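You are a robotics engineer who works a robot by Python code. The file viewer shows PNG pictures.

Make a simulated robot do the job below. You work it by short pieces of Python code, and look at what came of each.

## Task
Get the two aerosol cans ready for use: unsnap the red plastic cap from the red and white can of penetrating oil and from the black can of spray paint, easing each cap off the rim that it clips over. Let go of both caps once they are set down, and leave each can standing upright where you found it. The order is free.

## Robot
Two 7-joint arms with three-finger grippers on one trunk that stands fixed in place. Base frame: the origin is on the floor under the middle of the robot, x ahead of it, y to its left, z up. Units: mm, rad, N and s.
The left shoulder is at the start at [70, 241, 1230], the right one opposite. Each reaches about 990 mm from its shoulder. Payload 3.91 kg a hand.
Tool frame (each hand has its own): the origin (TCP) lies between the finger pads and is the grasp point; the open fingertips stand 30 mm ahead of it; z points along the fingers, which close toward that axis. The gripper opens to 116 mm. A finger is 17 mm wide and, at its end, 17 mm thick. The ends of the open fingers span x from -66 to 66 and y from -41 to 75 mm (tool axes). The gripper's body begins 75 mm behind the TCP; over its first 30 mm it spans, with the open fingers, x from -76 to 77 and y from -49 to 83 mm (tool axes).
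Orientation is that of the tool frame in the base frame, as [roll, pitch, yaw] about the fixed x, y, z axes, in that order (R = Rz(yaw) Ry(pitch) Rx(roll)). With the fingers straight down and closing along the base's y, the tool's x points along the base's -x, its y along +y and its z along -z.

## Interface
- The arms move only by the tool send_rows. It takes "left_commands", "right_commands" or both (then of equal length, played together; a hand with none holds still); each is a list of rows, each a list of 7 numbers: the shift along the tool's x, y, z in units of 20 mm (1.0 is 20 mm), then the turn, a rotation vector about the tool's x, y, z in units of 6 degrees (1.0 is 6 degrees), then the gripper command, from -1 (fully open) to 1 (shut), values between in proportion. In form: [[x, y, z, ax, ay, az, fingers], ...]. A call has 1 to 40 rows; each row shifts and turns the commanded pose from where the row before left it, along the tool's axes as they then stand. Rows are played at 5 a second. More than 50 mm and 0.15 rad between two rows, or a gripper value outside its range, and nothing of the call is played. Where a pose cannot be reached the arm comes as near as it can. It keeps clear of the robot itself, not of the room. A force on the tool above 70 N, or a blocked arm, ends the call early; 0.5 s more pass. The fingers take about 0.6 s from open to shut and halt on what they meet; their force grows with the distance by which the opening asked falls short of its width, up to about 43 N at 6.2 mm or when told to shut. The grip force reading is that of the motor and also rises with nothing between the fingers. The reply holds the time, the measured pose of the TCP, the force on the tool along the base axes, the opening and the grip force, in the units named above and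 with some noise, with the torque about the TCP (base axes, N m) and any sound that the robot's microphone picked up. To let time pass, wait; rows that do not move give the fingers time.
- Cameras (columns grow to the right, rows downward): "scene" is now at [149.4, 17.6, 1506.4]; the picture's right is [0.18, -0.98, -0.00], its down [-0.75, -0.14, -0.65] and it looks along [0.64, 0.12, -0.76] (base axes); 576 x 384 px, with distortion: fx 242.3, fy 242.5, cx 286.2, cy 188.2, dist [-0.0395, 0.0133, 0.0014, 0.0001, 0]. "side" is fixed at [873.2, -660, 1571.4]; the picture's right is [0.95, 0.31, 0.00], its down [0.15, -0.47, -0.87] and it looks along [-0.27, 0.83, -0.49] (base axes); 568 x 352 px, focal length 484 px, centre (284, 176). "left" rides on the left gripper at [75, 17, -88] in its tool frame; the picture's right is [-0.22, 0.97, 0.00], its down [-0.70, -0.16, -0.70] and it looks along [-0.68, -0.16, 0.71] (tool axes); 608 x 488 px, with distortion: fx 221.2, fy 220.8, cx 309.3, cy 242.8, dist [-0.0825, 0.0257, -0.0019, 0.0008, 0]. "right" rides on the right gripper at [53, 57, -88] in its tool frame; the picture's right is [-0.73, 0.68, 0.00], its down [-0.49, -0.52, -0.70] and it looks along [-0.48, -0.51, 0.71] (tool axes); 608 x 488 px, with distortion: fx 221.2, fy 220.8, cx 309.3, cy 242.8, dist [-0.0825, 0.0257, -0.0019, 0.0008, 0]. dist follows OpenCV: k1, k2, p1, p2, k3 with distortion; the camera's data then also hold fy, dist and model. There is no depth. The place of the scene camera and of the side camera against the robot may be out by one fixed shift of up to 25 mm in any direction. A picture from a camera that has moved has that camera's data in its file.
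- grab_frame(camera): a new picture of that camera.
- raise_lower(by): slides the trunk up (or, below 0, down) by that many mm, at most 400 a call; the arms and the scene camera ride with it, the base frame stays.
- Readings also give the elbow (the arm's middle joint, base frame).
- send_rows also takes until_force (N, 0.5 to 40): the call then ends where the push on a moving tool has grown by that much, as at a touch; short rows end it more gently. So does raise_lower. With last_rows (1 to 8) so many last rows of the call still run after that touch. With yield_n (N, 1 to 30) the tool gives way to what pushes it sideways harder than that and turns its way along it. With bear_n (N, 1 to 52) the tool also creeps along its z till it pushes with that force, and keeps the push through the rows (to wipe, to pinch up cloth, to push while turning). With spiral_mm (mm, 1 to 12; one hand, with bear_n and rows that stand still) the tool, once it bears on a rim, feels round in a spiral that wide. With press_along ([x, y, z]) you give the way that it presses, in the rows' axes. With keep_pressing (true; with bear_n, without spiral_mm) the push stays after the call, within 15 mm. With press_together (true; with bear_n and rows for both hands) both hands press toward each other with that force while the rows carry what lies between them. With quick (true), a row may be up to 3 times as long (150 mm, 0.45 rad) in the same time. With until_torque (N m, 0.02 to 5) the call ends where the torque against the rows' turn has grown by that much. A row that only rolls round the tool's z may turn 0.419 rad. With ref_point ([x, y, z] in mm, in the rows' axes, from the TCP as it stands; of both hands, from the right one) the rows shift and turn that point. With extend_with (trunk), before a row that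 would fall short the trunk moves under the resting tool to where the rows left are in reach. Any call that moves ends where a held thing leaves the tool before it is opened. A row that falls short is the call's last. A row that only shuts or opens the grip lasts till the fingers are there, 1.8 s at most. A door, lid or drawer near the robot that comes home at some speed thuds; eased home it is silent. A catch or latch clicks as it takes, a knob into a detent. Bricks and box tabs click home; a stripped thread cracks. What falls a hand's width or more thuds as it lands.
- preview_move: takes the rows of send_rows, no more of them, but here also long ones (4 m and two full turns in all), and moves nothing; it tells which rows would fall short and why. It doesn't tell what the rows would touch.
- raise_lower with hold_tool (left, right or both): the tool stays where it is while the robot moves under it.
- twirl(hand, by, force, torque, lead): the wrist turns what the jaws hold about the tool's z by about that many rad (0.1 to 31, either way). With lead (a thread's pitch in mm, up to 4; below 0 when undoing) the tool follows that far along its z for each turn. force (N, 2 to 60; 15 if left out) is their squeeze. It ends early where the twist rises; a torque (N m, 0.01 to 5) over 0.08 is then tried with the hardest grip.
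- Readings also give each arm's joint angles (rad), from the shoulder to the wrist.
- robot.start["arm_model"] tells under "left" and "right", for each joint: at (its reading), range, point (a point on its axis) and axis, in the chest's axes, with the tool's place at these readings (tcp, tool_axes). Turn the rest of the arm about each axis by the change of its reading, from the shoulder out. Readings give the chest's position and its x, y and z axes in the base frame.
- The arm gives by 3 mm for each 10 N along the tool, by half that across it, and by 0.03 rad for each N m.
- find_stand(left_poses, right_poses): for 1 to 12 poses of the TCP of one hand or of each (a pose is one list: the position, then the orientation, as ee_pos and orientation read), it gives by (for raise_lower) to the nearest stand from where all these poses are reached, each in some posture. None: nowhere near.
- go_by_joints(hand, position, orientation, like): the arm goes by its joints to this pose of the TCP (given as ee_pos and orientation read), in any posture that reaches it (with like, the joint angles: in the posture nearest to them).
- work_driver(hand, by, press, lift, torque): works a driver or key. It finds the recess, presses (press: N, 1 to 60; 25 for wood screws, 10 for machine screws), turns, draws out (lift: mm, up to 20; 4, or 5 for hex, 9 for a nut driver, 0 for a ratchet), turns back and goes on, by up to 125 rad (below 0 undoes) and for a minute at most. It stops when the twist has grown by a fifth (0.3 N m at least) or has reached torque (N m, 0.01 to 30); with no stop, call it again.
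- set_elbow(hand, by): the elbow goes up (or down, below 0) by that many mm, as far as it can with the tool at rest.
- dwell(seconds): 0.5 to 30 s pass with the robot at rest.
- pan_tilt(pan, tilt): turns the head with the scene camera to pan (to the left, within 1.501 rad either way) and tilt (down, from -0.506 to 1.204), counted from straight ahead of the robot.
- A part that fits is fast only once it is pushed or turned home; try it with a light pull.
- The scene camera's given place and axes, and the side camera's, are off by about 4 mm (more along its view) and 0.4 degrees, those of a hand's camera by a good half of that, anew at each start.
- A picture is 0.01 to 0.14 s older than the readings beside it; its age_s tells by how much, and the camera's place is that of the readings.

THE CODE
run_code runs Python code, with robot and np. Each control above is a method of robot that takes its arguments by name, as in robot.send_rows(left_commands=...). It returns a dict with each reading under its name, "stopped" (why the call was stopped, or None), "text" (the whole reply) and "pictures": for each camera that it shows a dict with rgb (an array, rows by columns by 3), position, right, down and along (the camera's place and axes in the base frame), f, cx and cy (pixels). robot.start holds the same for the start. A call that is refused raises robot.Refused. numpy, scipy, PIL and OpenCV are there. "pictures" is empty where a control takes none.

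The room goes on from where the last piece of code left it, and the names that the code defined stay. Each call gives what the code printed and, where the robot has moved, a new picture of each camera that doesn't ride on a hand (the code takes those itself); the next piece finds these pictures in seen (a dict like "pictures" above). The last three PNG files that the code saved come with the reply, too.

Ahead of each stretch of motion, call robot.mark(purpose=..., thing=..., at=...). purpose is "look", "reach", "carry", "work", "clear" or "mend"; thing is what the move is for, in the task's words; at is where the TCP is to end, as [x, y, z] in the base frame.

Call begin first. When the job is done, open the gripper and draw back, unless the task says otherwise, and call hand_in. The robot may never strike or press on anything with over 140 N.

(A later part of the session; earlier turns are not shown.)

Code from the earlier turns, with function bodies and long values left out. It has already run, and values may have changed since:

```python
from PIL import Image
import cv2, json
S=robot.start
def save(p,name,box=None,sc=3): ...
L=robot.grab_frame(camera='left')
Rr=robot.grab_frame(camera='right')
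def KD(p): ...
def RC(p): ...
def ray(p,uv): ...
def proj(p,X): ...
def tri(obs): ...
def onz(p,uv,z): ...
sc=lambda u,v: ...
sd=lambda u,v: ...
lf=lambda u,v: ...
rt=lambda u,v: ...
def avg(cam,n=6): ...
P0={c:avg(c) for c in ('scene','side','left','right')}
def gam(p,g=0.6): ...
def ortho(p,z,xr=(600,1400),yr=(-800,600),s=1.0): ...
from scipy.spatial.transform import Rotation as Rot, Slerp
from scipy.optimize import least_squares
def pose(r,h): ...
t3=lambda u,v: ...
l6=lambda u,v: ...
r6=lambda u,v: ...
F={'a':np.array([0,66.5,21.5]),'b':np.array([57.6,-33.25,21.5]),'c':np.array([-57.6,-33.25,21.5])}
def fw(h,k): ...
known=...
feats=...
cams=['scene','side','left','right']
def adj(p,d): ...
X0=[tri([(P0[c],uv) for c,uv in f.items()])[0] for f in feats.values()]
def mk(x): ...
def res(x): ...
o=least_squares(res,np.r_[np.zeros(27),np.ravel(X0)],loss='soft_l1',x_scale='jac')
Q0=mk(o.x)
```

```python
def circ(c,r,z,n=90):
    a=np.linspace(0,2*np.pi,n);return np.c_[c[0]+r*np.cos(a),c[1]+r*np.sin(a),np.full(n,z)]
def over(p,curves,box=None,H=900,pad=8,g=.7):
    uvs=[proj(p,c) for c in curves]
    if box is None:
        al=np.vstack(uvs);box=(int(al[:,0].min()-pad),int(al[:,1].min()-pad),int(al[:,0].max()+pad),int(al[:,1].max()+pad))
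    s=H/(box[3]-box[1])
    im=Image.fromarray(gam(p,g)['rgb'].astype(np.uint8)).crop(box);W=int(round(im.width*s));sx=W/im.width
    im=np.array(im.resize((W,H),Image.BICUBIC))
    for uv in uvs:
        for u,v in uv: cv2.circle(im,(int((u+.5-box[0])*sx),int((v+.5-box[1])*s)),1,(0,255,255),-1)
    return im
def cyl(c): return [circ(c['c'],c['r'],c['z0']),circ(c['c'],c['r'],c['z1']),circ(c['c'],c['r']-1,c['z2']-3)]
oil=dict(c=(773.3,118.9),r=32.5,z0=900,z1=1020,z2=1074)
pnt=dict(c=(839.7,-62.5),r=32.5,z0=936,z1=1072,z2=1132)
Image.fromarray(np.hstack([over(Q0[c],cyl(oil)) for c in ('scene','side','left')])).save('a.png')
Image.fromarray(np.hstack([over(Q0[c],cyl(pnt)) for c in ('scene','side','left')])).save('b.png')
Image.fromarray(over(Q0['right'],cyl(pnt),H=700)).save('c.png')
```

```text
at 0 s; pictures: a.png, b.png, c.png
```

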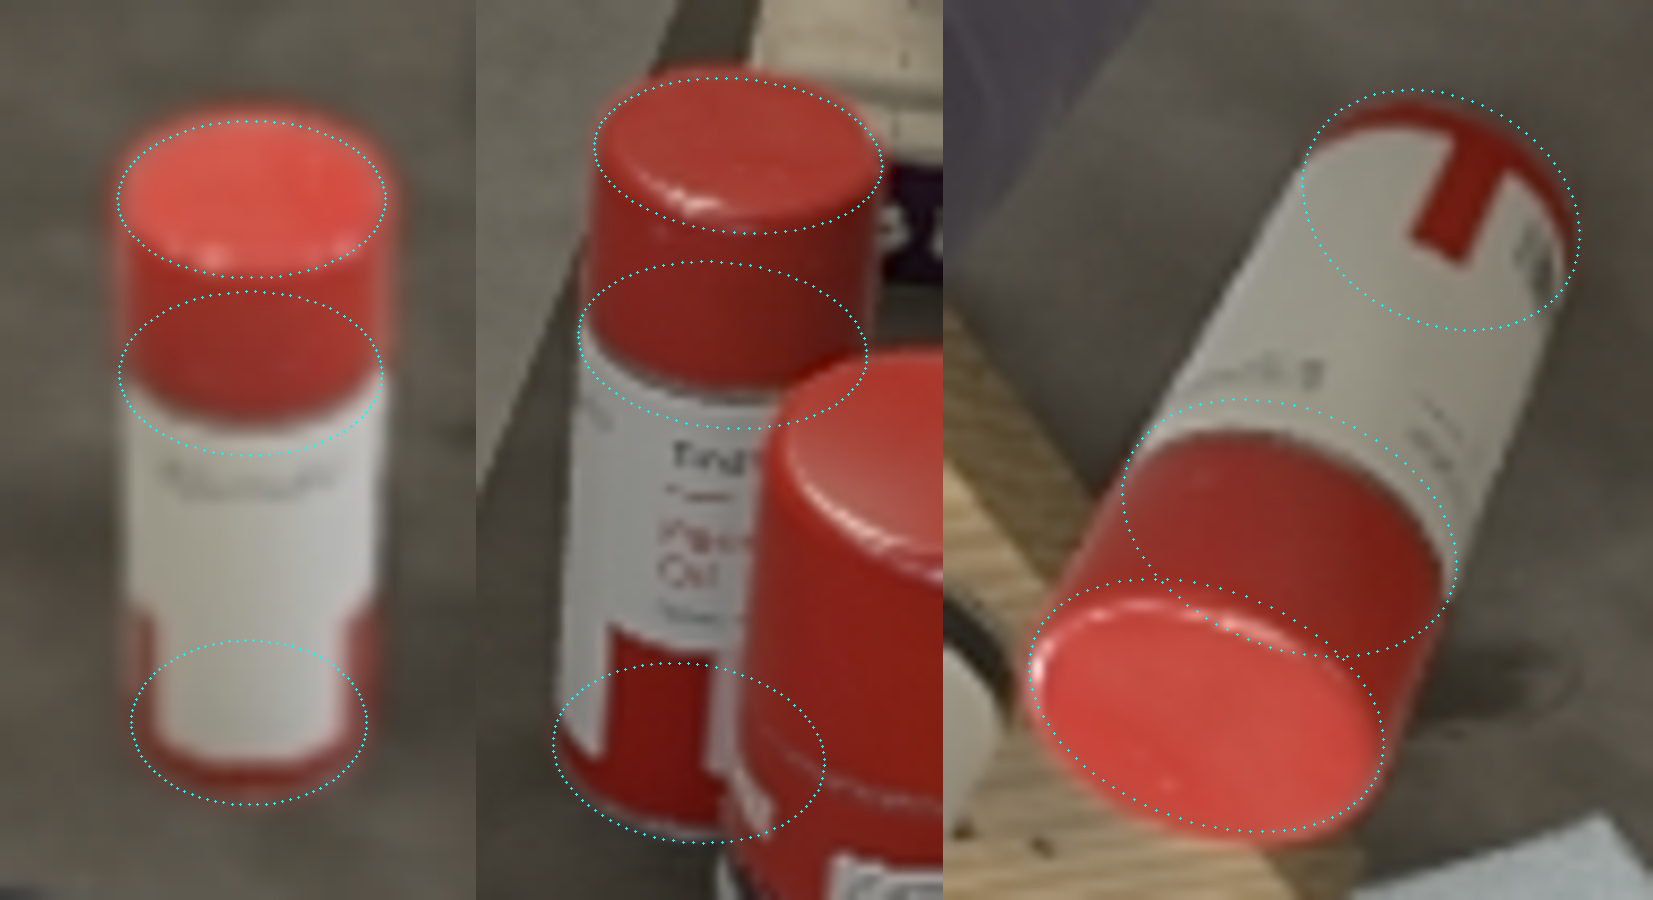

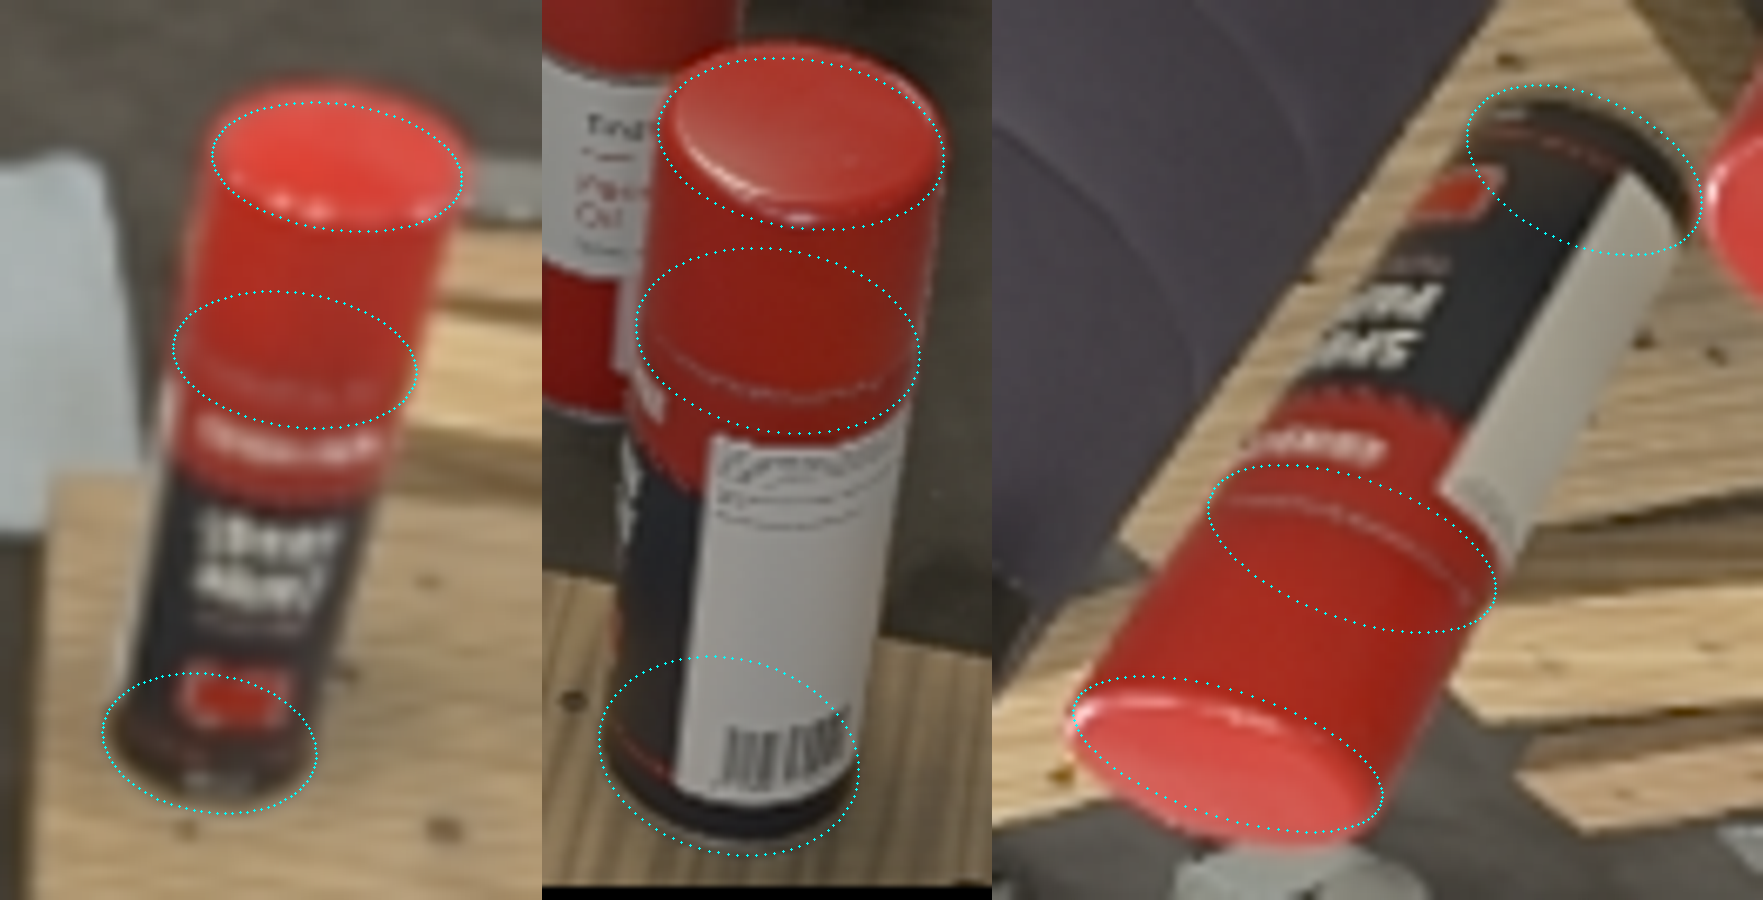

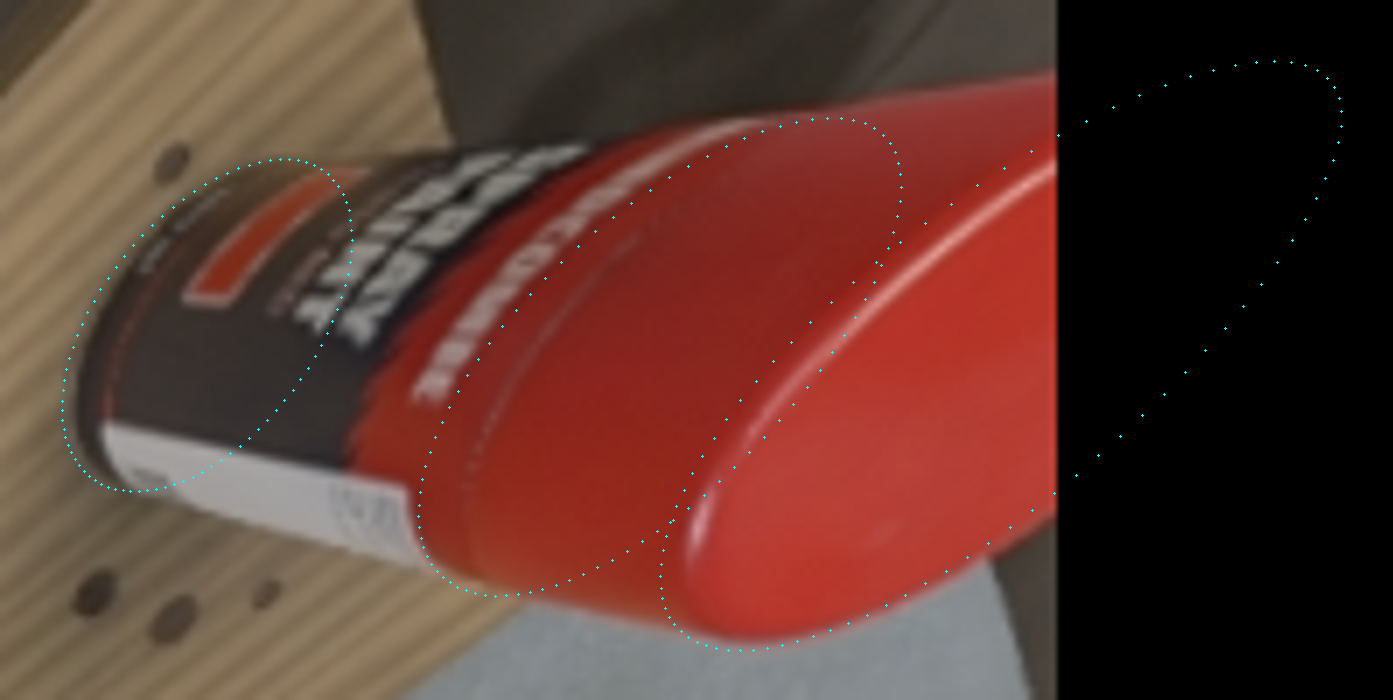

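```python
oil=dict(c=(773.5,118.7),r=32.7,z0=901,z1=1030,z2=1076)
pnt=dict(c=(840.3,-62.5),r=32.5,z0=937.5,z1=1081,z2=1135)
print('edge',[onz(Q0['side'],t3(*uv),901) for uv in [(1085,450),(905,890),(843,1052)]],[onz(Q0['scene'],t3(*uv),901) for uv in [(860,541)]])
def sideR(yaw,pitch):
    y,p=np.radians([yaw,pitch])
    z=np.array([np.cos(y)*np.cos(p),np.sin(y)*np.cos(p),-np.sin(p)])
    x=np.array([np.cos(y)*np.sin(p),np.sin(y)*np.sin(p),np.cos(p)])
    return np.c_[x,np.cross(z,x),z]
def downR(yaw): return Rot.from_euler('z',yaw,degrees=True).as_matrix()@np.diag([-1.,1,-1])
G=lambda w: float(np.clip(1-2*w/116,-1,1))
def torows(ps,Rs,gs):
    rows=[]
    for k in range(len(ps)-1):
        d=Rs[k].T@(ps[k+1]-ps[k]);w=Rot.from_matrix(Rs[k].T@Rs[k+1]).as_rotvec()
        rows.append([float(a) for a in np.r_[d/20,w/np.radians(6),gs[k+1]]])
    return rows
def ease(n,a=.25):
    t=(np.arange(n)+.5)/n;v=np.minimum(1,np.minimum(t,1-t)/a);v=np.sin(v*np.pi/2)
    return np.r_[0,np.cumsum(v)/v.sum()]
AM=S['arm_model']
def fk(h,q,r=S):
    m=AM[h];R=np.eye(3);t=np.zeros(3);pts=[]
    for i in range(7):
        a=np.array(m['axis'][i]);a/=np.linalg.norm(a);p=np.array(m['point'][i]);pts.append(R@p+t)
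        Ri=Rot.from_rotvec(a*(q[i]-m['at'][i])).as_matrix()
        t=t+R@(p-Ri@p);R=R@Ri
    C=np.array(r['chest axes']).T;c=np.array(r['chest position'])
    return C@(R@np.array(m['tcp'])+t)+c,C@R@np.array(m['tool_axes']).T,[C@p+c for p in pts]
print(fk('left',S['left_joint angles'])[:2])
def ik(h,p,R,q0,r=S):
    lo,hi=np.array(AM[h]['range']).T
    def f(q):
        a,b,_=fk(h,q,r);return np.r_[a-p,300*Rot.from_matrix(b@R.T).as_rotvec(),3*(q-q0)]
    o=least_squares(f,np.clip(q0,lo+1e-3,hi-1e-3),bounds=(lo,hi));return o.x,np.linalg.norm(o.fun[:6])
pL,RL=pose(S,'left');pR,RR=pose(S,'right')
Ro=sideR(-5,8)
def grasp(c,R,z,off=13.3): return np.r_[c['c'],z]-R[:,1]*off
go=grasp(oil,Ro,971);pre=go-Ro[:,2]*100
for sgn in(1,-1):
    n=30;s=ease(n,.15)
    Rn=Ro@Rot.from_rotvec([0,0,np.pi]).as_matrix()
    sl=Slerp([0,1],Rot.from_matrix([RL,Rn]))
    Rs=[sl(min(u,1)).as_matrix()@Rot.from_rotvec([0,0,sgn*np.pi*u]).as_matrix() for u in s]
    ps=[pL+(pre-pL)*u for u in s]
    rows=torows(ps,Rs,[-1]*(n+1))
    print(sgn,np.abs(np.linalg.norm(np.array(rows)[:,3:6],axis=1)).max()*np.radians(6))
    print(robot.preview_move(left_commands=rows)['text'])
    q=np.array(S['left_joint angles'])
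    for k in range(1,n+1):
        q,e=ik('left',ps[k],Rs[k],q)
        if k%5==0: print(k,q,round(e,1),fk('left',q)[2][3].round())
```

```text
edge [array([701.1, 695.4, 901. ]), array([699.6,  20.7, 901. ]), array([ 701.6, -116. ,  901. ])] [array([699.1, 111.4, 901. ])]
(array([ 621.806,  337.373, 1270.411]), array([[-1.   ,  0.   ,  0.004],
       [ 0.   ,  1.   , -0.   ],
       [-0.004, -0.   , -1.   ]]))
1 0.13145084534873255
every row is in reach
5 [ 2.661  0.681  0.552  1.612 -0.441 -1.516  0.503] 0.0 [ 233.  462. 1482.]
10 [ 2.596  0.832  0.658  1.882 -0.961 -1.197  0.119] 0.0 [ 229.  503. 1442.]
15 [ 2.482  0.882  0.676  2.086 -1.591 -0.97  -0.093] 0.0 [ 244.  515. 1413.]
20 [ 2.283  0.839  0.674  2.191 -2.292 -1.002 -0.103] 0.0 [ 286.  504. 1382.]
25 [ 2.067  0.661  0.614  2.162 -2.745 -1.304 -0.134] 0.0 [ 350.  455. 1351.]
30 [ 1.918  0.492  0.562  2.061 -2.842 -1.594 -0.229] 0.0 [ 394.  402. 1318.]
-1 0.12656926124708037
every row is in reach
5 [ 2.754  0.52   0.336  1.612 -0.279 -1.366  1.111] 0.0 [ 222.  417. 1521.]
10 [ 2.839  0.362  0.16   1.882 -0.449 -0.714  1.561] 0.0 [ 205.  368. 1553.]
15 [ 2.804  0.057  0.017  2.086 -0.367 -0.005  1.877] 0.0 [ 223.  263. 1568.]
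20 [ 2.632 -0.031  0.059  2.191 -0.165  0.63   2.013] 0.0 [ 279.  229. 1537.]
25 [ 2.334  0.06   0.191  2.162 -0.276  1.262  2.2  ] 0.0 [ 360.  258. 1463.]
30 [ 2.102  0.079  0.257  2.061 -0.476  1.639  2.386] 0.0 [ 405.  263. 1390.]
at 0 s; pictures: scene, side
```

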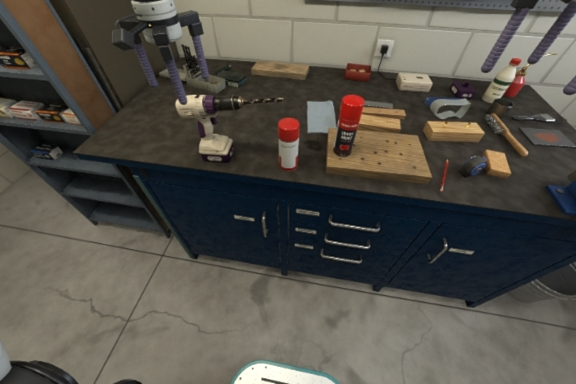

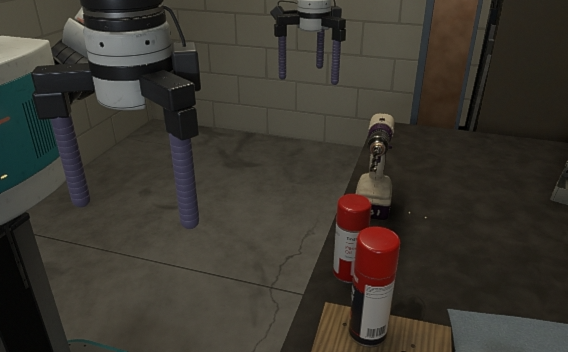

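```python
Rp=sideR(-15,8);gp=grasp(pnt,Rp,1014,13.0)
def ikq2(h,p,R,q0,q2):
    def f(q):
        a,b,_=fk(h,q);return np.r_[a-p,300*Rot.from_matrix(b@R.T).as_rotvec(),300*(q[1]-q2)]
    return least_squares(f,q0).x
for nm,p,R in(('oil',go,Ro),('paint',gp,Rp)):
  for q0 in([1.918,0.492,0.562,2.061,-2.842,-1.594,-0.229],[2.102,0.079,0.257,2.061,-0.476,1.639,2.386]):
    q=np.array(q0)
    for q2 in(0,.15,.3,.45,.55):
        q=ikq2('left',p,R,q,q2);print(nm,q,fk('left',q)[2][3].round())
def hull():
    pts=[]
    for a in np.radians([90,210,330]):
        u=np.array([np.cos(a),np.sin(a),0])
        for z in(30,0,-40,-75):pts.append(u*75+[0,0,z])
        for z in(-75,-120):pts.append(u*86+[0,0,z])
    return np.array(pts+[[98,22,-80],[98,22,-115]])
for sgn in(1,-1):
    n=28;s=ease(n,.15)
    Rs=[sl(min(u,1)).as_matrix()@Rot.from_rotvec([0,0,sgn*np.pi*u]).as_matrix() for u in s]
    ps=[pL+(pre-pL)*u+np.array([-25,0,0])*np.sin(np.pi*u) for u in s]
    for k in range(0,n+1,4):
        H=hull()@Rs[k].T+ps[k];print(k,H[H[:,0].argmax()].round())
    ps+=[go,go+[-53,-79,30],go,go-Ro[:,2]*90,gp-Rp[:,2]*130,gp,gp+[-85,7,30],gp,gp-Rp[:,2]*150];Rs+=[Ro]*4+[Rp]*5
    print(sgn,robot.preview_move(left_commands=torows(ps,Rs,[-1]*len(ps)))['text'])
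for yaw in(0,30,60,-30,-60):
    ps=[pR]+[np.array(a,float) for a in([720,40,1200],[720,40,1098],[720,40,1200],[700,-200,1150],[800,-270,976],[800,-270,1100],[755,-55,1260],[755,-55,1150],[755,-55,1260],[800,-190,976],[752,-455,940],[748,-535,940])]
    print(yaw,robot.preview_move(right_commands=torows(ps,[RR]+[downR(yaw)]*(len(ps)-1),[-1]*len(ps)))['text'])
```

```text
oil [ 2.014 -0.     0.217  1.736 -2.721 -1.356  0.174] [ 418.  235. 1360.]
oil [ 1.971  0.15   0.346  1.736 -2.788 -1.356  0.011] [ 421.  287. 1345.]
oil [ 1.902  0.3    0.493  1.736 -2.862 -1.344 -0.165] [ 418.  337. 1319.]
oil [ 1.796  0.45   0.676  1.736 -2.945 -1.315 -0.363] [ 409.  385. 1282.]
oil [ 1.688  0.55   0.838  1.736 -3.009 -1.283 -0.518] [ 399.  415. 1247.]
oil [ 2.014 -0.     0.217  1.736 -0.346  1.356  2.55 ] [ 418.  235. 1360.]
oil [ 1.97   0.15   0.346  1.736 -0.413  1.356  2.387] [ 421.  287. 1345.]
oil [ 1.902  0.3    0.493  1.736 -0.478  1.344  2.22 ] [ 418.  337. 1319.]
oil [ 1.795  0.45   0.676  1.736 -0.541  1.315  2.042] [ 410.  385. 1281.]
oil [ 1.688  0.55   0.838  1.736 -0.582  1.283  1.909] [ 399.  415. 1247.]
paint [ 1.851  0.     0.615  1.355 -2.845 -1.007 -0.34 ] [ 433.  224. 1307.]
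paint [ 1.713  0.15   0.87   1.355 -2.931 -1.004 -0.597] [ 439.  273. 1262.]
paint [ 1.411  0.3    1.339  1.355 -3.076 -0.957 -1.032] [ 427.  321. 1165.]
paint [ 1.253  0.38   1.571  1.426 -3.139 -0.896 -1.253] [ 408.  350. 1119.]
paint [ 1.255  0.426  1.571  1.475 -3.142 -0.876 -1.261] [ 403.  366. 1121.]
paint [ 1.851  0.     0.615  1.355 -0.242  1.008  2.264] [ 433.  224. 1307.]
paint [ 1.713  0.15   0.87   1.355 -0.326  1.004  2.009] [ 439.  273. 1262.]
paint [ 1.41   0.3    1.34   1.355 -0.442  0.957  1.601] [ 427.  321. 1164.]
paint [ 1.253  0.38   1.571  1.426 -0.47   0.896  1.418] [ 408.  349. 1119.]
paint [ 1.255  0.426  1.571  1.475 -0.46   0.876  1.421] [ 403.  366. 1121.]
0 [ 702.  293. 1388.]
4 [ 678.  260. 1217.]
8 [ 685.  335. 1186.]
12 [ 701.  270. 1165.]
16 [ 702.  201. 1137.]
20 [ 695.  137. 1092.]
24 [ 711.  212. 1053.]
28 [ 718.  175. 1045.]
1 every row is in reach
0 [ 702.  293. 1388.]
4 [ 702.  300. 1220.]
8 [ 700.  305. 1192.]
12 [ 686.  305. 1153.]
16 [ 686.  166. 1123.]
20 [ 705.  166. 1107.]
24 [ 714.  172. 1075.]
28 [ 718.  175. 1045.]
-1 every row is in reach
0 every row is in reach
30 every row is in reach
60 every row is in reach
-30 right hand would fall short: row 1, 2, 3, 4, 10, 11 (row 1: joint 6, 7 at its end (1 is at the shoulder); short by 123.0 mm and 0.157 rad; another posture of the arm reaches the last pose; with extend_with the robot looks for a place from which the rows are in reach)
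-60 right hand would fall short: row 1, 2, 3, 4, 5, 6, 7, 8, 9, 10, 11, 12 (row 1: joint 5, 7 at its end (1 is at the shoulder); short by 227.0 mm and 0.611 rad; another posture of the arm reaches the last pose; with extend_with the robot looks for a place from which the rows are in reach)
at 0 s; pictures: scene, side
```

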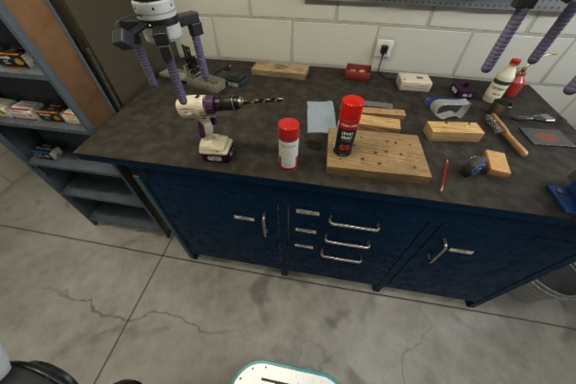

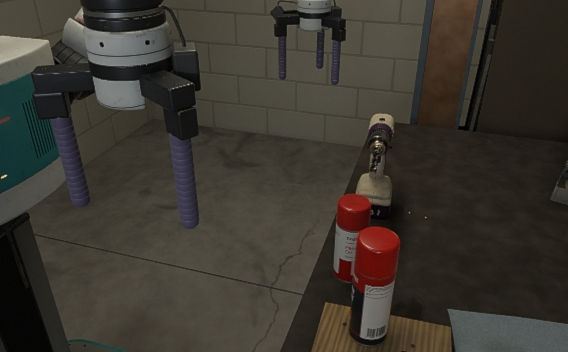

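```python
CMD={'left':(pL,RL),'right':(pR,RR)}
def show(r):
    print('stopped:',r['stopped'],'t',r['time'])
    for h in('left','right'):
        p,R=pose(r,h)
        print(h,p,'err',(p-CMD[h][0]).round(1),np.degrees(Rot.from_matrix(R@CMD[h][1].T).as_rotvec()).round(2),'F',r[h+'_wrist_force'],'M',r[h+'_moment'],'w',r[h+'_gripper_width'],'gf',r[h+'_grip_force'],'q',r[h+'_joint angles'])
    for l in r['text'].split('\n'):
        if not l.startswith(('left_','right_','time','chest axes','head','trunk')): print('  ',l)
def run(left=None,right=None,**kw):
    global last
    a={}
    for h,t in(('left',left),('right',right)):
        if t is not None: a[h+'_commands']=torows(*t)
    pv=robot.preview_move(**a)['text']
    if 'every row is in reach' not in pv: raise Exception(pv)
    last=robot.send_rows(**a,**kw)
    for h,t in(('left',left),('right',right)):
        if t is not None: CMD[h]=(t[0][-1],t[1][-1])
    show(last);return last
pre=go-Ro[:,2]*105
n=27;s=ease(n,.15)
Rs=[sl(min(u,1)).as_matrix()@Rot.from_rotvec([0,0,-np.pi*u]).as_matrix() for u in s]
ps=[pL+(pre-pL)*u+np.array([-35,0,0])*np.sin(np.pi*u) for u in s]
robot.mark(purpose='reach',thing='red and white can of penetrating oil',at=[float(a) for a in go])
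r=run(left=(ps,Rs,[-1]*15+[G(108)]*(n+1-15)))
PL=avg('left',4)
Image.fromarray(over(PL,cyl(oil),box=(0,0,608,488),H=1220)).save('a.png')
```

```text
stopped: None t 6.7
left [668.2 141.6 986.3] err [-2.9  0.6  0.7] [0.01 0.07 0.05] F [-0.1, -0.1, -0.3] M [-0.01, 0.0, 0.0] w 108.0 gf 0.1 q [2.135, 0.026, 0.222, 2.101, -0.463, 1.665, 2.435]
right [ 637.8 -316.1 1348.4] err [ 1.2 -0.5 -0.1] [0. 0. 0.] F [0.7, 0.5, -0.2] M [0.01, -0.01, -0.03] w 115.9 gf 0.0 q [2.735, 0.269, 0.187, 1.203, 2.21, 1.904, 2.601]
   left joints allow a turn about the tool's z of: [0.873, -2.269]
   chest position: [5.5, -1.1, 1229.1]
at 7 s; pictures: scene, side, a.png
```

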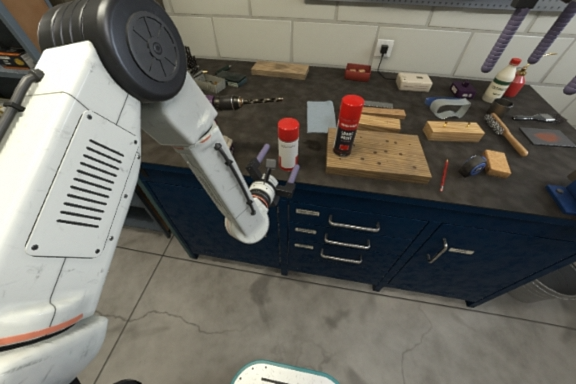

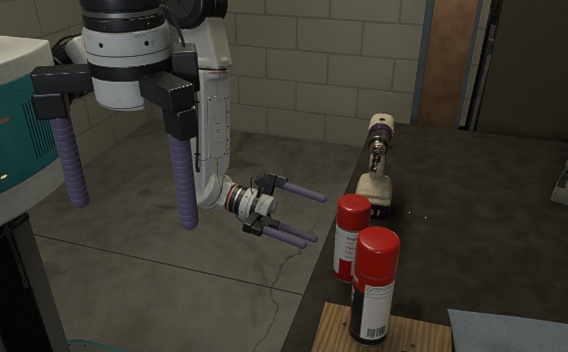

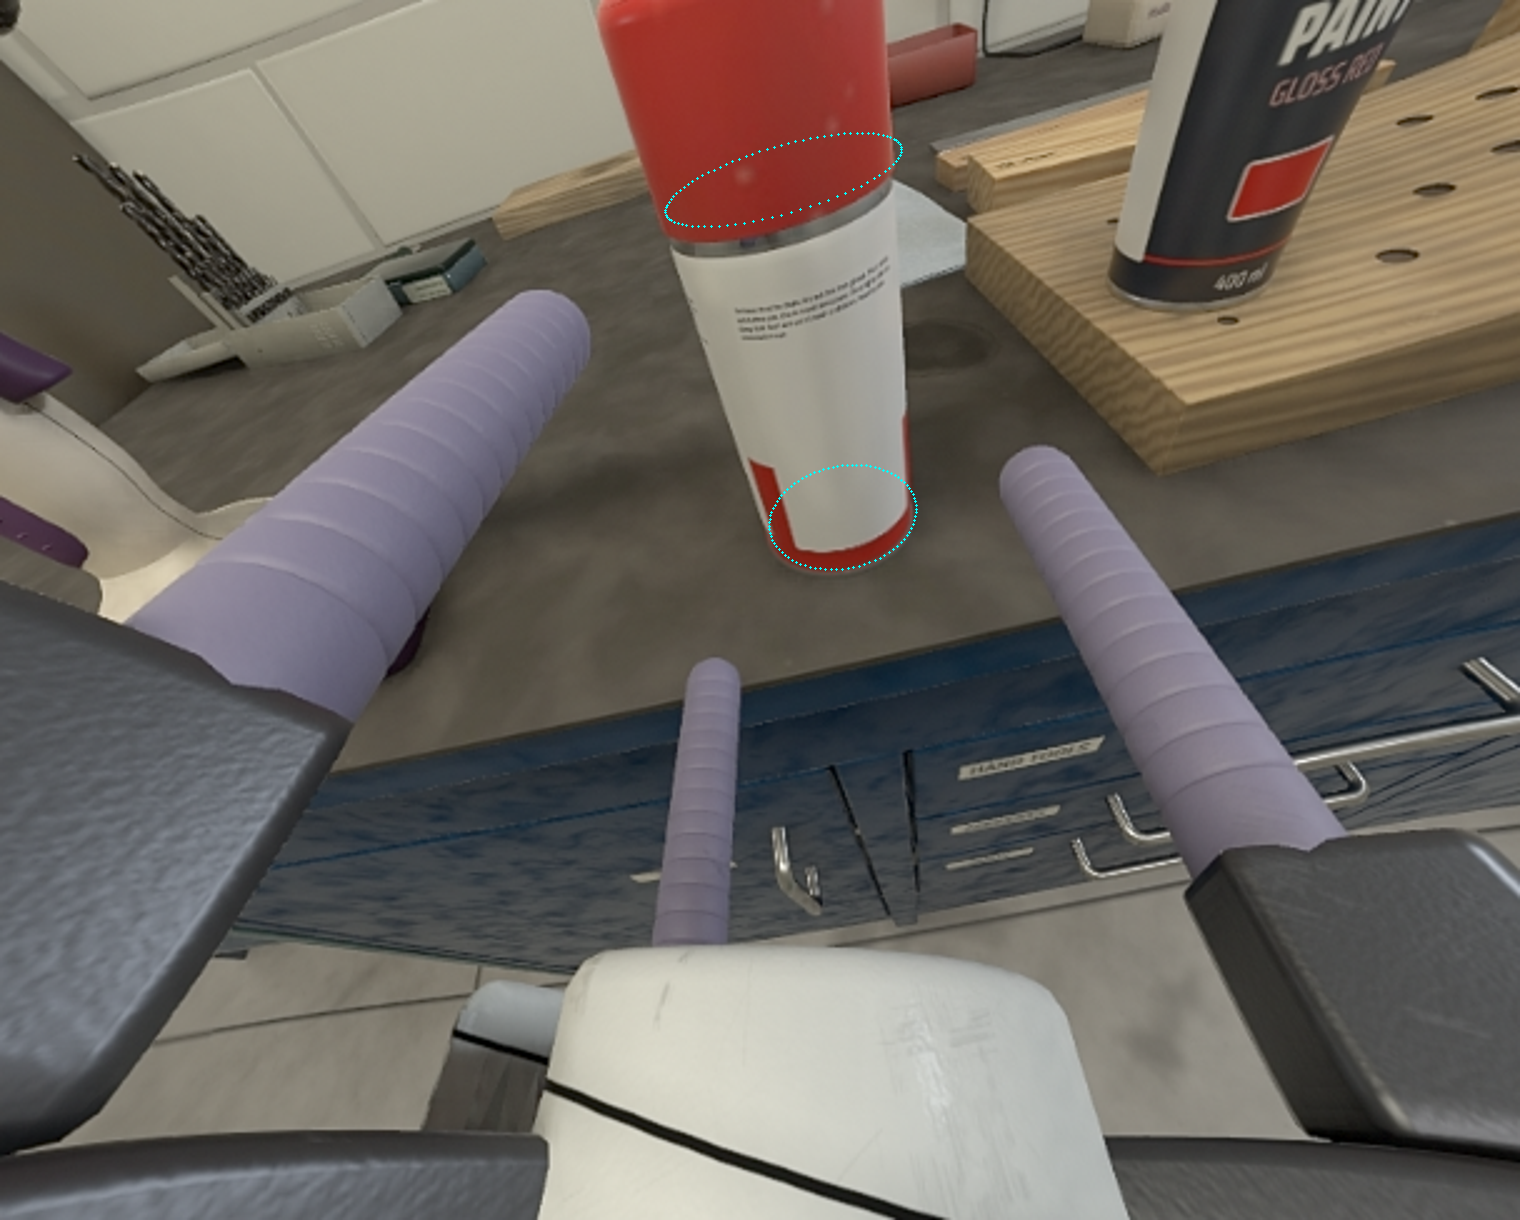

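```python
def rays(p,uv):
    K,D=KD(p)
    n=cv2.undistortPointsIter(np.array(uv,float).reshape(-1,1,2),K,D,None,None,(3,100,1e-9))[:,0]
    d=np.c_[n,np.ones(len(n))]@RC(p);return d/np.linalg.norm(d,axis=1)[:,None]
def totool(p,r,h):
    t,R=pose(r,h);q=dict(p);q['position']=R.T@(p['position']-t)
    for k in('right','down','along'):q[k]=R.T@p[k]
    return q
def tobase(p,t,R):
    q=dict(p);q['position']=R@p['position']+t
    for k in('right','down','along'):q[k]=R@p[k]
    return q
from scipy.ndimage import map_coordinates, gaussian_filter
def finger_sil(pt,w):
    # silhouette points + outward normals (3D) for three capsules
    out=[];o=pt['position'];r=w/2+8.5
    for i,a in enumerate(np.radians([90,210,330])):
        c=r*np.array([np.cos(a),np.sin(a)]);v=o[:2]-c;d=np.linalg.norm(v);b=np.arctan2(v[1],v[0]);t=np.arccos(8.5/d)
        for sg in(1,-1):
            n=np.array([np.cos(b+sg*t),np.sin(b+sg*t),0])
            for z in np.linspace(-45,20,22): out.append((i,np.r_[c,z]+8.5*n,n))
        C=np.r_[c,21.5];v=o-C;d=np.linalg.norm(v);v/=d;e1=np.cross(v,[0,0,1]);e1/=np.linalg.norm(e1);e2=np.cross(e1,v)
        for ph in np.linspace(0,np.pi,24):
            n=v*8.5/d+np.sqrt(1-(8.5/d)**2)*(np.cos(ph)*e1+np.sin(ph)*e2)
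            if n[2]>0: out.append((i,C+8.5*n,n))
    return out
def edge(img,uv,nn,L=7):
    t=np.arange(-L,L+.01,.1);v=map_coordinates(img,[uv[1]+t*nn[1],uv[0]+t*nn[0]],order=1)
    g=-np.gradient(gaussian_filter(v,7));k=g.argmax();return uv+t[k]*nn,g[k]
def calib(views):
    obs=[]
    for pt,w in views:
        im=np.asarray(pt['rgb'],float);f=(im[...,2]+im[...,0]*.5-1.5*im[...,1])
        for i,X,n in finger_sil(pt,w):
            a,b=proj(pt,[X,X+n*.5]);nn=(b-a)/np.linalg.norm(b-a);e,g=edge(f,a,nn)
            if g>.15: obs.append((i,e,w))
    I=np.array([o[0] for o in obs]);E=np.array([o[1] for o in obs]);W=np.array([o[2] for o in obs]);A=np.radians([90,210,330])[I]
    pt=views[0][0]
    def rs(x):
        q=adj(pt,x[:6]);d=rays(q,E);o=q['position'];c=(W/2+8.5)[:,None]*np.c_[np.cos(A),np.sin(A)]
        t=((c-o[:2])*d[:,:2]).sum(1)/(d[:,:2]**2).sum(1);z=np.minimum(o[2]+t*d[:,2],21.5+x[7])
        C=np.c_[c,z]-o;dist=np.linalg.norm(np.cross(C,d),axis=1)
        return np.r_[(dist-8.5-x[6])/np.linalg.norm(C,axis=1)*221/1.0,x[:3]/2,x[3:6]/.004,x[6]/.3,x[7]/.7]
    o=least_squares(rs,np.zeros(8),loss='soft_l1',f_scale=.7,x_scale='jac')
    print(len(E),o.x,'rms',np.median(np.abs(o.fun[:-8])),np.median(np.abs(rs(np.zeros(8))[:-8])))
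    return adj(pt,o.x[:6])
TL=totool(PL,last,'left');TL0=totool(P0['left'],S,'left');TR=totool(P0['right'],S,'right')
print(TL['position'],TL0['position'],TR['position'])
CL=calib([(TL,108.0),(TL0,116)]);CR=calib([(TR,116)])
print(CL['position'],CR['position'])
print('BA',totool(Q0['left'],S,'left')['position'],totool(Q0['right'],S,'right')['position'])
CAL={'left':CL,'right':CR}
def hand(h,r=None,p=None):
    r=r or last;p=p or avg(h,4);q=tobase(CAL[h],*pose(r,h));q['rgb']=p['rgb'];return q
QL=hand('left',last,PL);QL0=hand('left',S,P0['left']);QR0=hand('right',S,P0['right'])
u25=lambda u,v:(u/2.5-.5,v/2.5-.5)
print('h1',tri([(QL,u25(1228,320)),(QL0,l6(430,429)),(QR0,r6(490,218))]))
print('FL top',tri([(QL,u25(1186,403)),(QL0,l6(467,338))]),tri([(QL,u25(1186,403)),(Q0['side'],sd(213,795))]))
print('FL bot',tri([(QL,u25(1157,474)),(QL0,l6(500,293))]))
Image.fromarray(np.hstack([over(QL,cyl(oil),box=(225,0,385,245),H=1100),over(QL,cyl(pnt),box=(425,0,585,245),H=1100)])).save('a.png')
Image.fromarray(np.hstack([over(QL0,cyl(oil)),over(QL0,cyl(pnt))])).save('b.png')
```

```text
[ 75.666  16.657 -86.82 ] [ 75.912  19.503 -87.812] [ 52.71   57.929 -87.587]
336 [ 2.066  2.23   0.571 -0.     0.003  0.001 -0.024 -0.065] rms 0.24865042973083992 2.8945741656081556
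166 [-0.423 -2.455 -0.33  -0.    -0.001  0.001 -0.041  0.039] rms 0.15571424058006683 2.0773028725851543
[ 77.732  18.888 -86.25 ] [ 52.287  55.475 -87.917]
BA [ 78.215  19.16  -88.463] [ 52.428  56.927 -88.625]
h1 (array([798.4, -57.1, 935.6]), [0.8, 1.1, 1.5])
FL top (array([770.4, -26.5, 921.6]), [1.7, 1.7]) (array([754.9, -14.9, 935.2]), [0.4, 0.4])
FL bot (array([773.3, -29.9, 882.4]), [0.1, 0.1])
at 7 s; pictures: a.png, b.png
```

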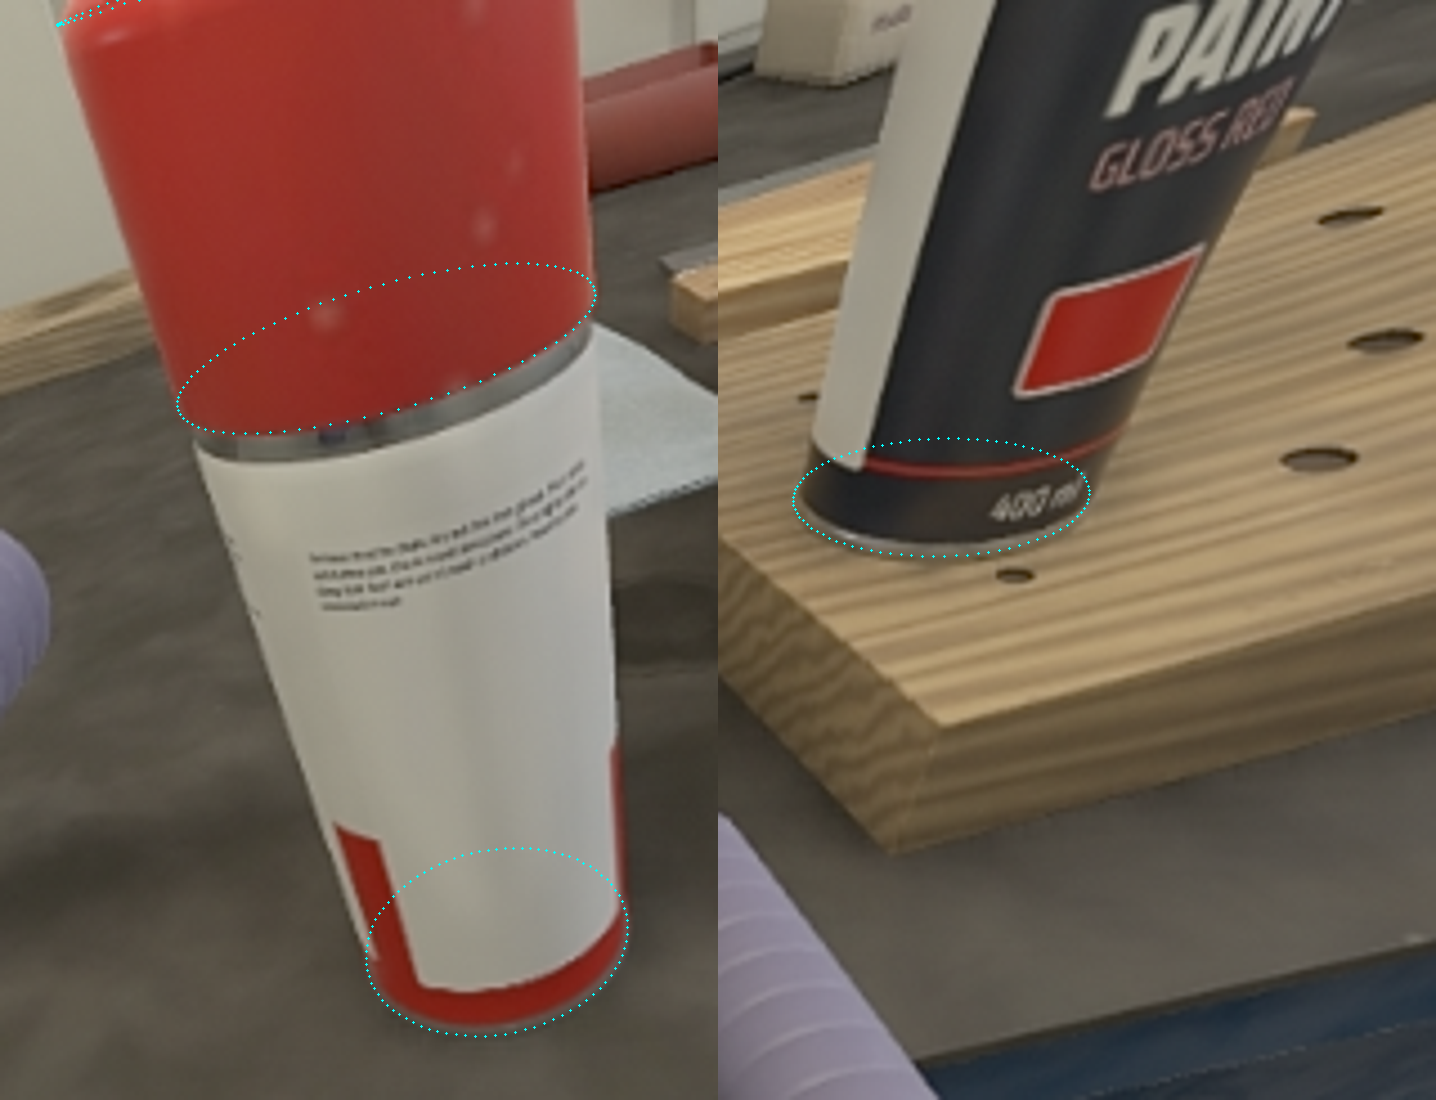

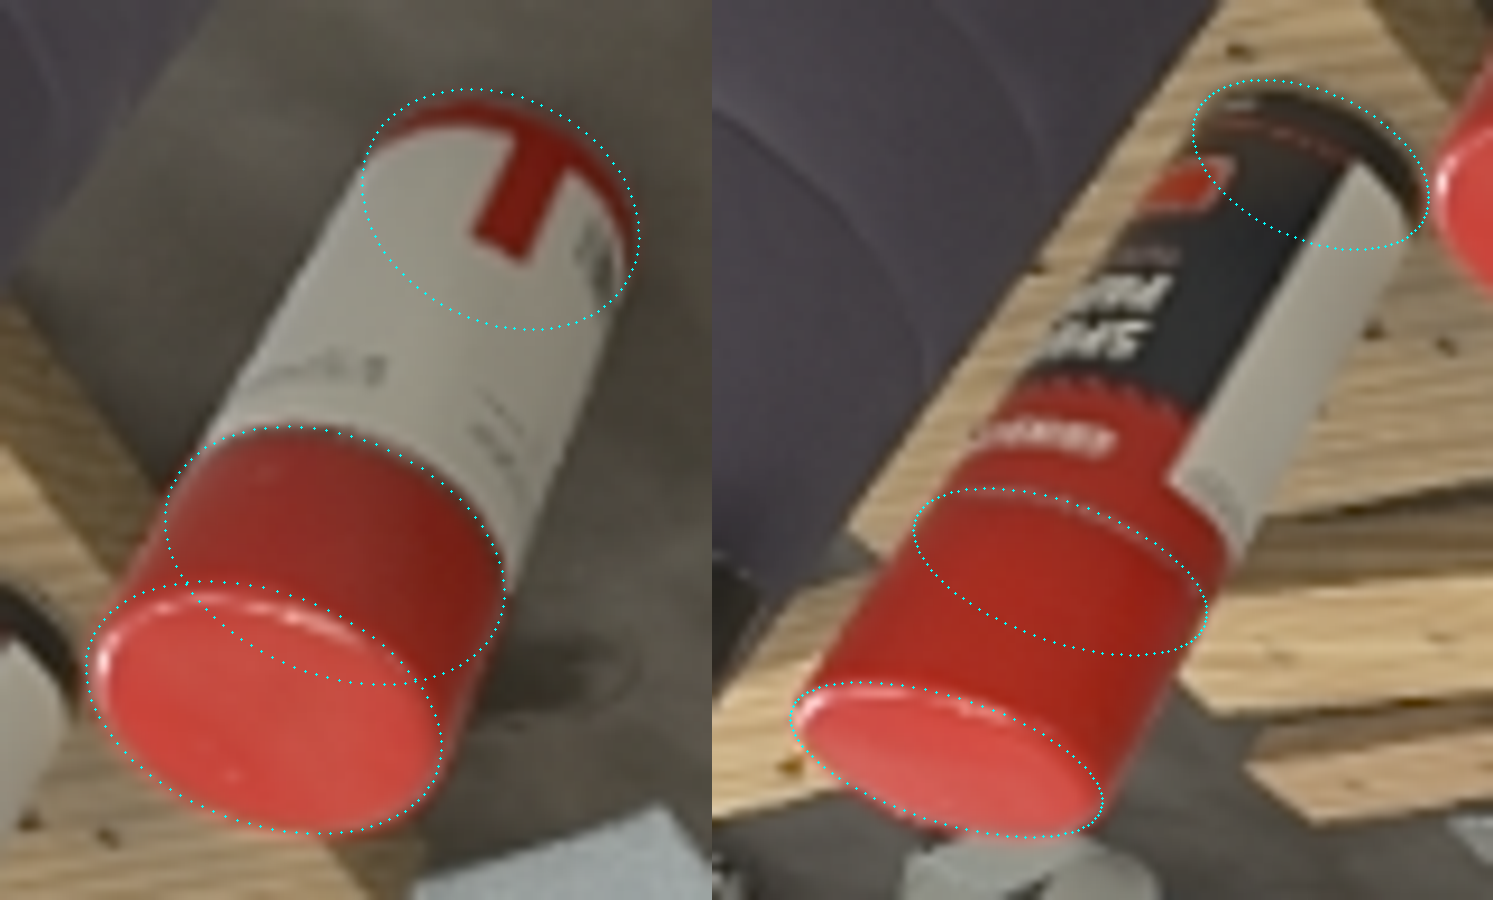

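```python
def path(h,wps,R=None,n=None,g=None,v=30,rr=(0,1),blend=40,a=.3):
    """rounded polyline from the commanded pose through wps; g: value or function of progress"""
    p0,R0=CMD[h];W=[p0]+[np.array(w,float) for w in wps];pts=[W[0]]
    bl=blend if np.ndim(blend) else [blend]*len(W)
    for i in range(1,len(W)-1):
        d0=W[i]-W[i-1];d1=W[i+1]-W[i];l0,l1=np.linalg.norm(d0),np.linalg.norm(d1)
        b0=min(bl[i-1],l0*(.9 if i==1 else .5));b1=min(bl[i-1],l1*(.9 if i==len(W)-2 else .5))
        A=W[i]-d0/l0*b0;B=W[i]+d1/l1*b1
        pts+=[(1-t)**2*A+2*t*(1-t)*W[i]+t*t*B for t in np.linspace(0,1,15)]
    pts=np.array(pts+[W[-1]]);sarc=np.r_[0,np.cumsum(np.linalg.norm(np.diff(pts,axis=0),axis=1)+1e-9)]
    n=n or max(4,int(np.ceil(sarc[-1]/v*1.3)));s=ease(n,a)
    ps=[np.array([np.interp(u*sarc[-1],sarc,pts[:,k]) for k in range(3)]) for u in s]
    R=R0 if R is None else R;sl=Slerp([0,1],Rot.from_matrix([R0,R]))
    Rs=[sl(float(np.clip((u-rr[0])/(rr[1]-rr[0]),0,1))).as_matrix() for u in s]
    return ps,Rs,[g(u) if callable(g) else g for u in s]
def hold(t,gs): return t[0]+[t[0][-1]]*len(gs),t[1]+[t[1][-1]]*len(gs),list(t[2])+list(gs)
def prehold(t,gs): return [t[0][0]]*len(gs)+t[0],[t[1][0]]*len(gs)+t[1],[gs[0]]+list(gs)+list(t[2][1:])
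goc=grasp(oil,Ro,971,14.0)+[1.5,-0.7,-0.7]
r=run(left=path('left',[goc],n=8,g=G(108)))
if not r['stopped'] and np.linalg.norm(r['left_wrist_force'])<3:
    r=run(left=hold(([goc],[Ro],[0]),[1]))
QL=hand('left')
Image.fromarray(over(QL,cyl(oil),box=(0,0,608,488),H=900)).save('a.png')
```

```text
stopped: None t 8.6
left [774.3 133.4 970.3] err [-1.9  1.5  0. ] [0.01 0.07 0.05] F [0.2, 0.4, -0.1] M [-0.02, 0.0, -0.01] w 108.0 gf 0.1 q [2.011, 0.063, 0.262, 1.756, -0.377, 1.37, 2.485]
right [ 638.1 -316.2 1348.2] err [ 1.5 -0.6 -0.3] [0. 0. 0.] F [0.0, 0.5, 0.6] M [-0.03, -0.01, 0.0] w 115.9 gf 0.1 q [2.737, 0.271, 0.187, 1.208, 2.211, 1.901, 2.604]
   left joints allow a turn about the tool's z of: [1.047, -2.269]
   chest position: [5.2, -0.0, 1229.2]
stopped: None t 10.4
left [774.  132.1 971.4] err [-2.2  0.2  1.1] [ 0.24  0.1  -0.02] F [-0.7, 0.6, -0.4] M [0.06, -0.01, -0.02] w 91.8 gf 43.4 q [2.012, 0.059, 0.264, 1.759, -0.377, 1.374, 2.48]
right [ 638.1 -316.1 1348.4] err [ 1.5 -0.5 -0.1] [0. 0. 0.] F [0.3, -0.3, 0.1] M [-0.01, 0.0, -0.01] w 115.9 gf 0.2 q [2.737, 0.271, 0.187, 1.208, 2.21, 1.901, 2.604]
   left joints allow a turn about the tool's z of: [1.047, -2.269]
   chest position: [5.4, 0.1, 1229.2]
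at 10 s; pictures: scene, side, a.png
```

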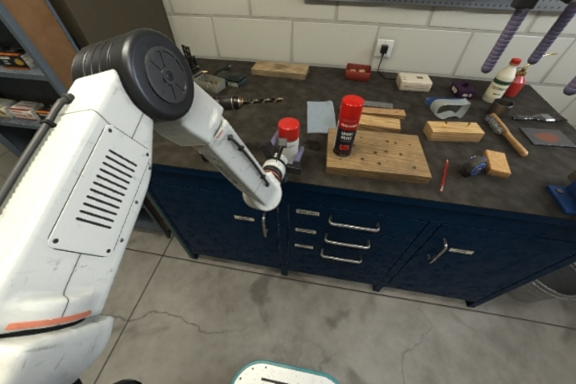

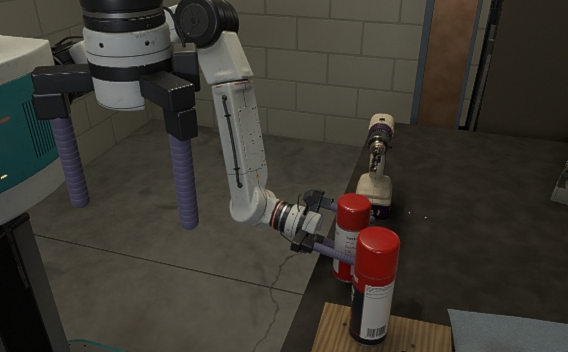

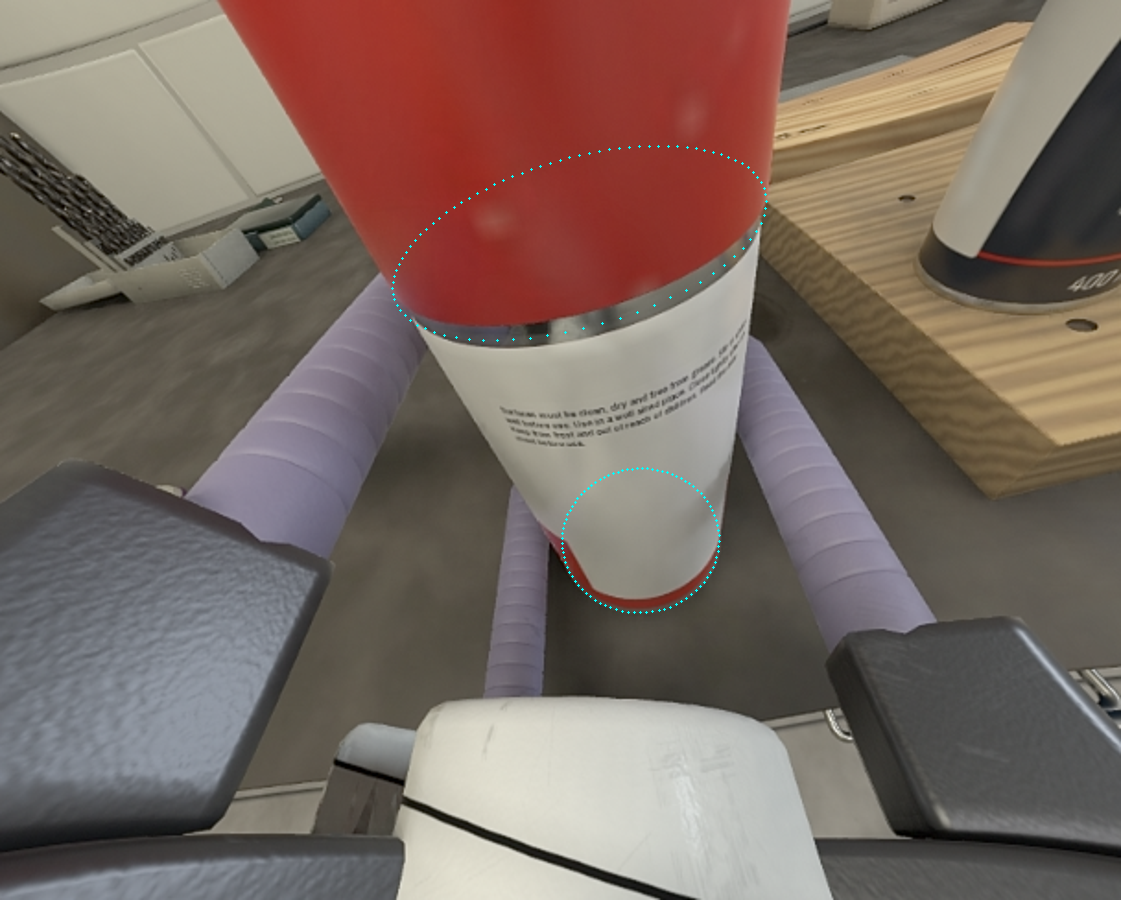

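```python
dO=np.array([-56,-80,30.])
capO=np.r_[oil['c'],1068.5]+dO
RC_=downR(10)
robot.mark(purpose='reach',thing='red plastic cap of the can of penetrating oil',at=[float(a) for a in capO])
n=17
tl=path('left',[goc+[0,0,22],goc+dO],n=11,g=1,blend=18);tl=hold(tl,[1]*(n-11))
offR=np.array([-1.2,0.5,0])
tr=path('right',[capO+offR+[0,0,140],capO+offR+[0,0,62]],R=RC_,n=n,g=G(92),blend=70,a=.25)
r=run(left=tl,right=tr)
def moved(c,d): return dict(c=(c['c'][0]+d[0],c['c'][1]+d[1]),r=c['r'],z0=c['z0']+d[2],z1=c['z1']+d[2],z2=c['z2']+d[2])
def side():
    q=dict(Q0['side']);q['rgb']=avg('side',4)['rgb'];return q
oil['z1']=1031
QR=hand('right');QS=side()
Image.fromarray(np.hstack([over(QR,cyl(moved(oil,dO)),box=(100,0,520,400),H=900),over(QS,cyl(moved(oil,dO)),pad=40)])).save('a.png')
```

```text
stopped: None t 14.9
left [718.5  51.2 999.8] err [-1.7 -0.7 -0.5] [ 0.16 -0.01  0.04] F [-0.5, 0.4, -2.5] M [0.03, 0.04, 0.01] w 91.8 gf 43.0 q [2.105, -0.065, 0.38, 1.904, -0.23, 1.506, 2.363]
right [ 715.1   39.7 1162.2] err [-1.2  0.5  1.7] [0.06 0.19 0.18] F [0.7, -0.5, 0.2] M [-0.02, 0.01, 0.01] w 92.1 gf 0.1 q [2.25, -0.22, 0.476, 0.873, 2.402, 1.655, 2.981]
   left joints allow a turn about the tool's z of: [0.698, -2.443]
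   right joints allow a turn about the tool's z of: [0.0, -6.109]
   chest position: [5.7, 0.3, 1228.4]
at 15 s; pictures: scene, side, a.png
```

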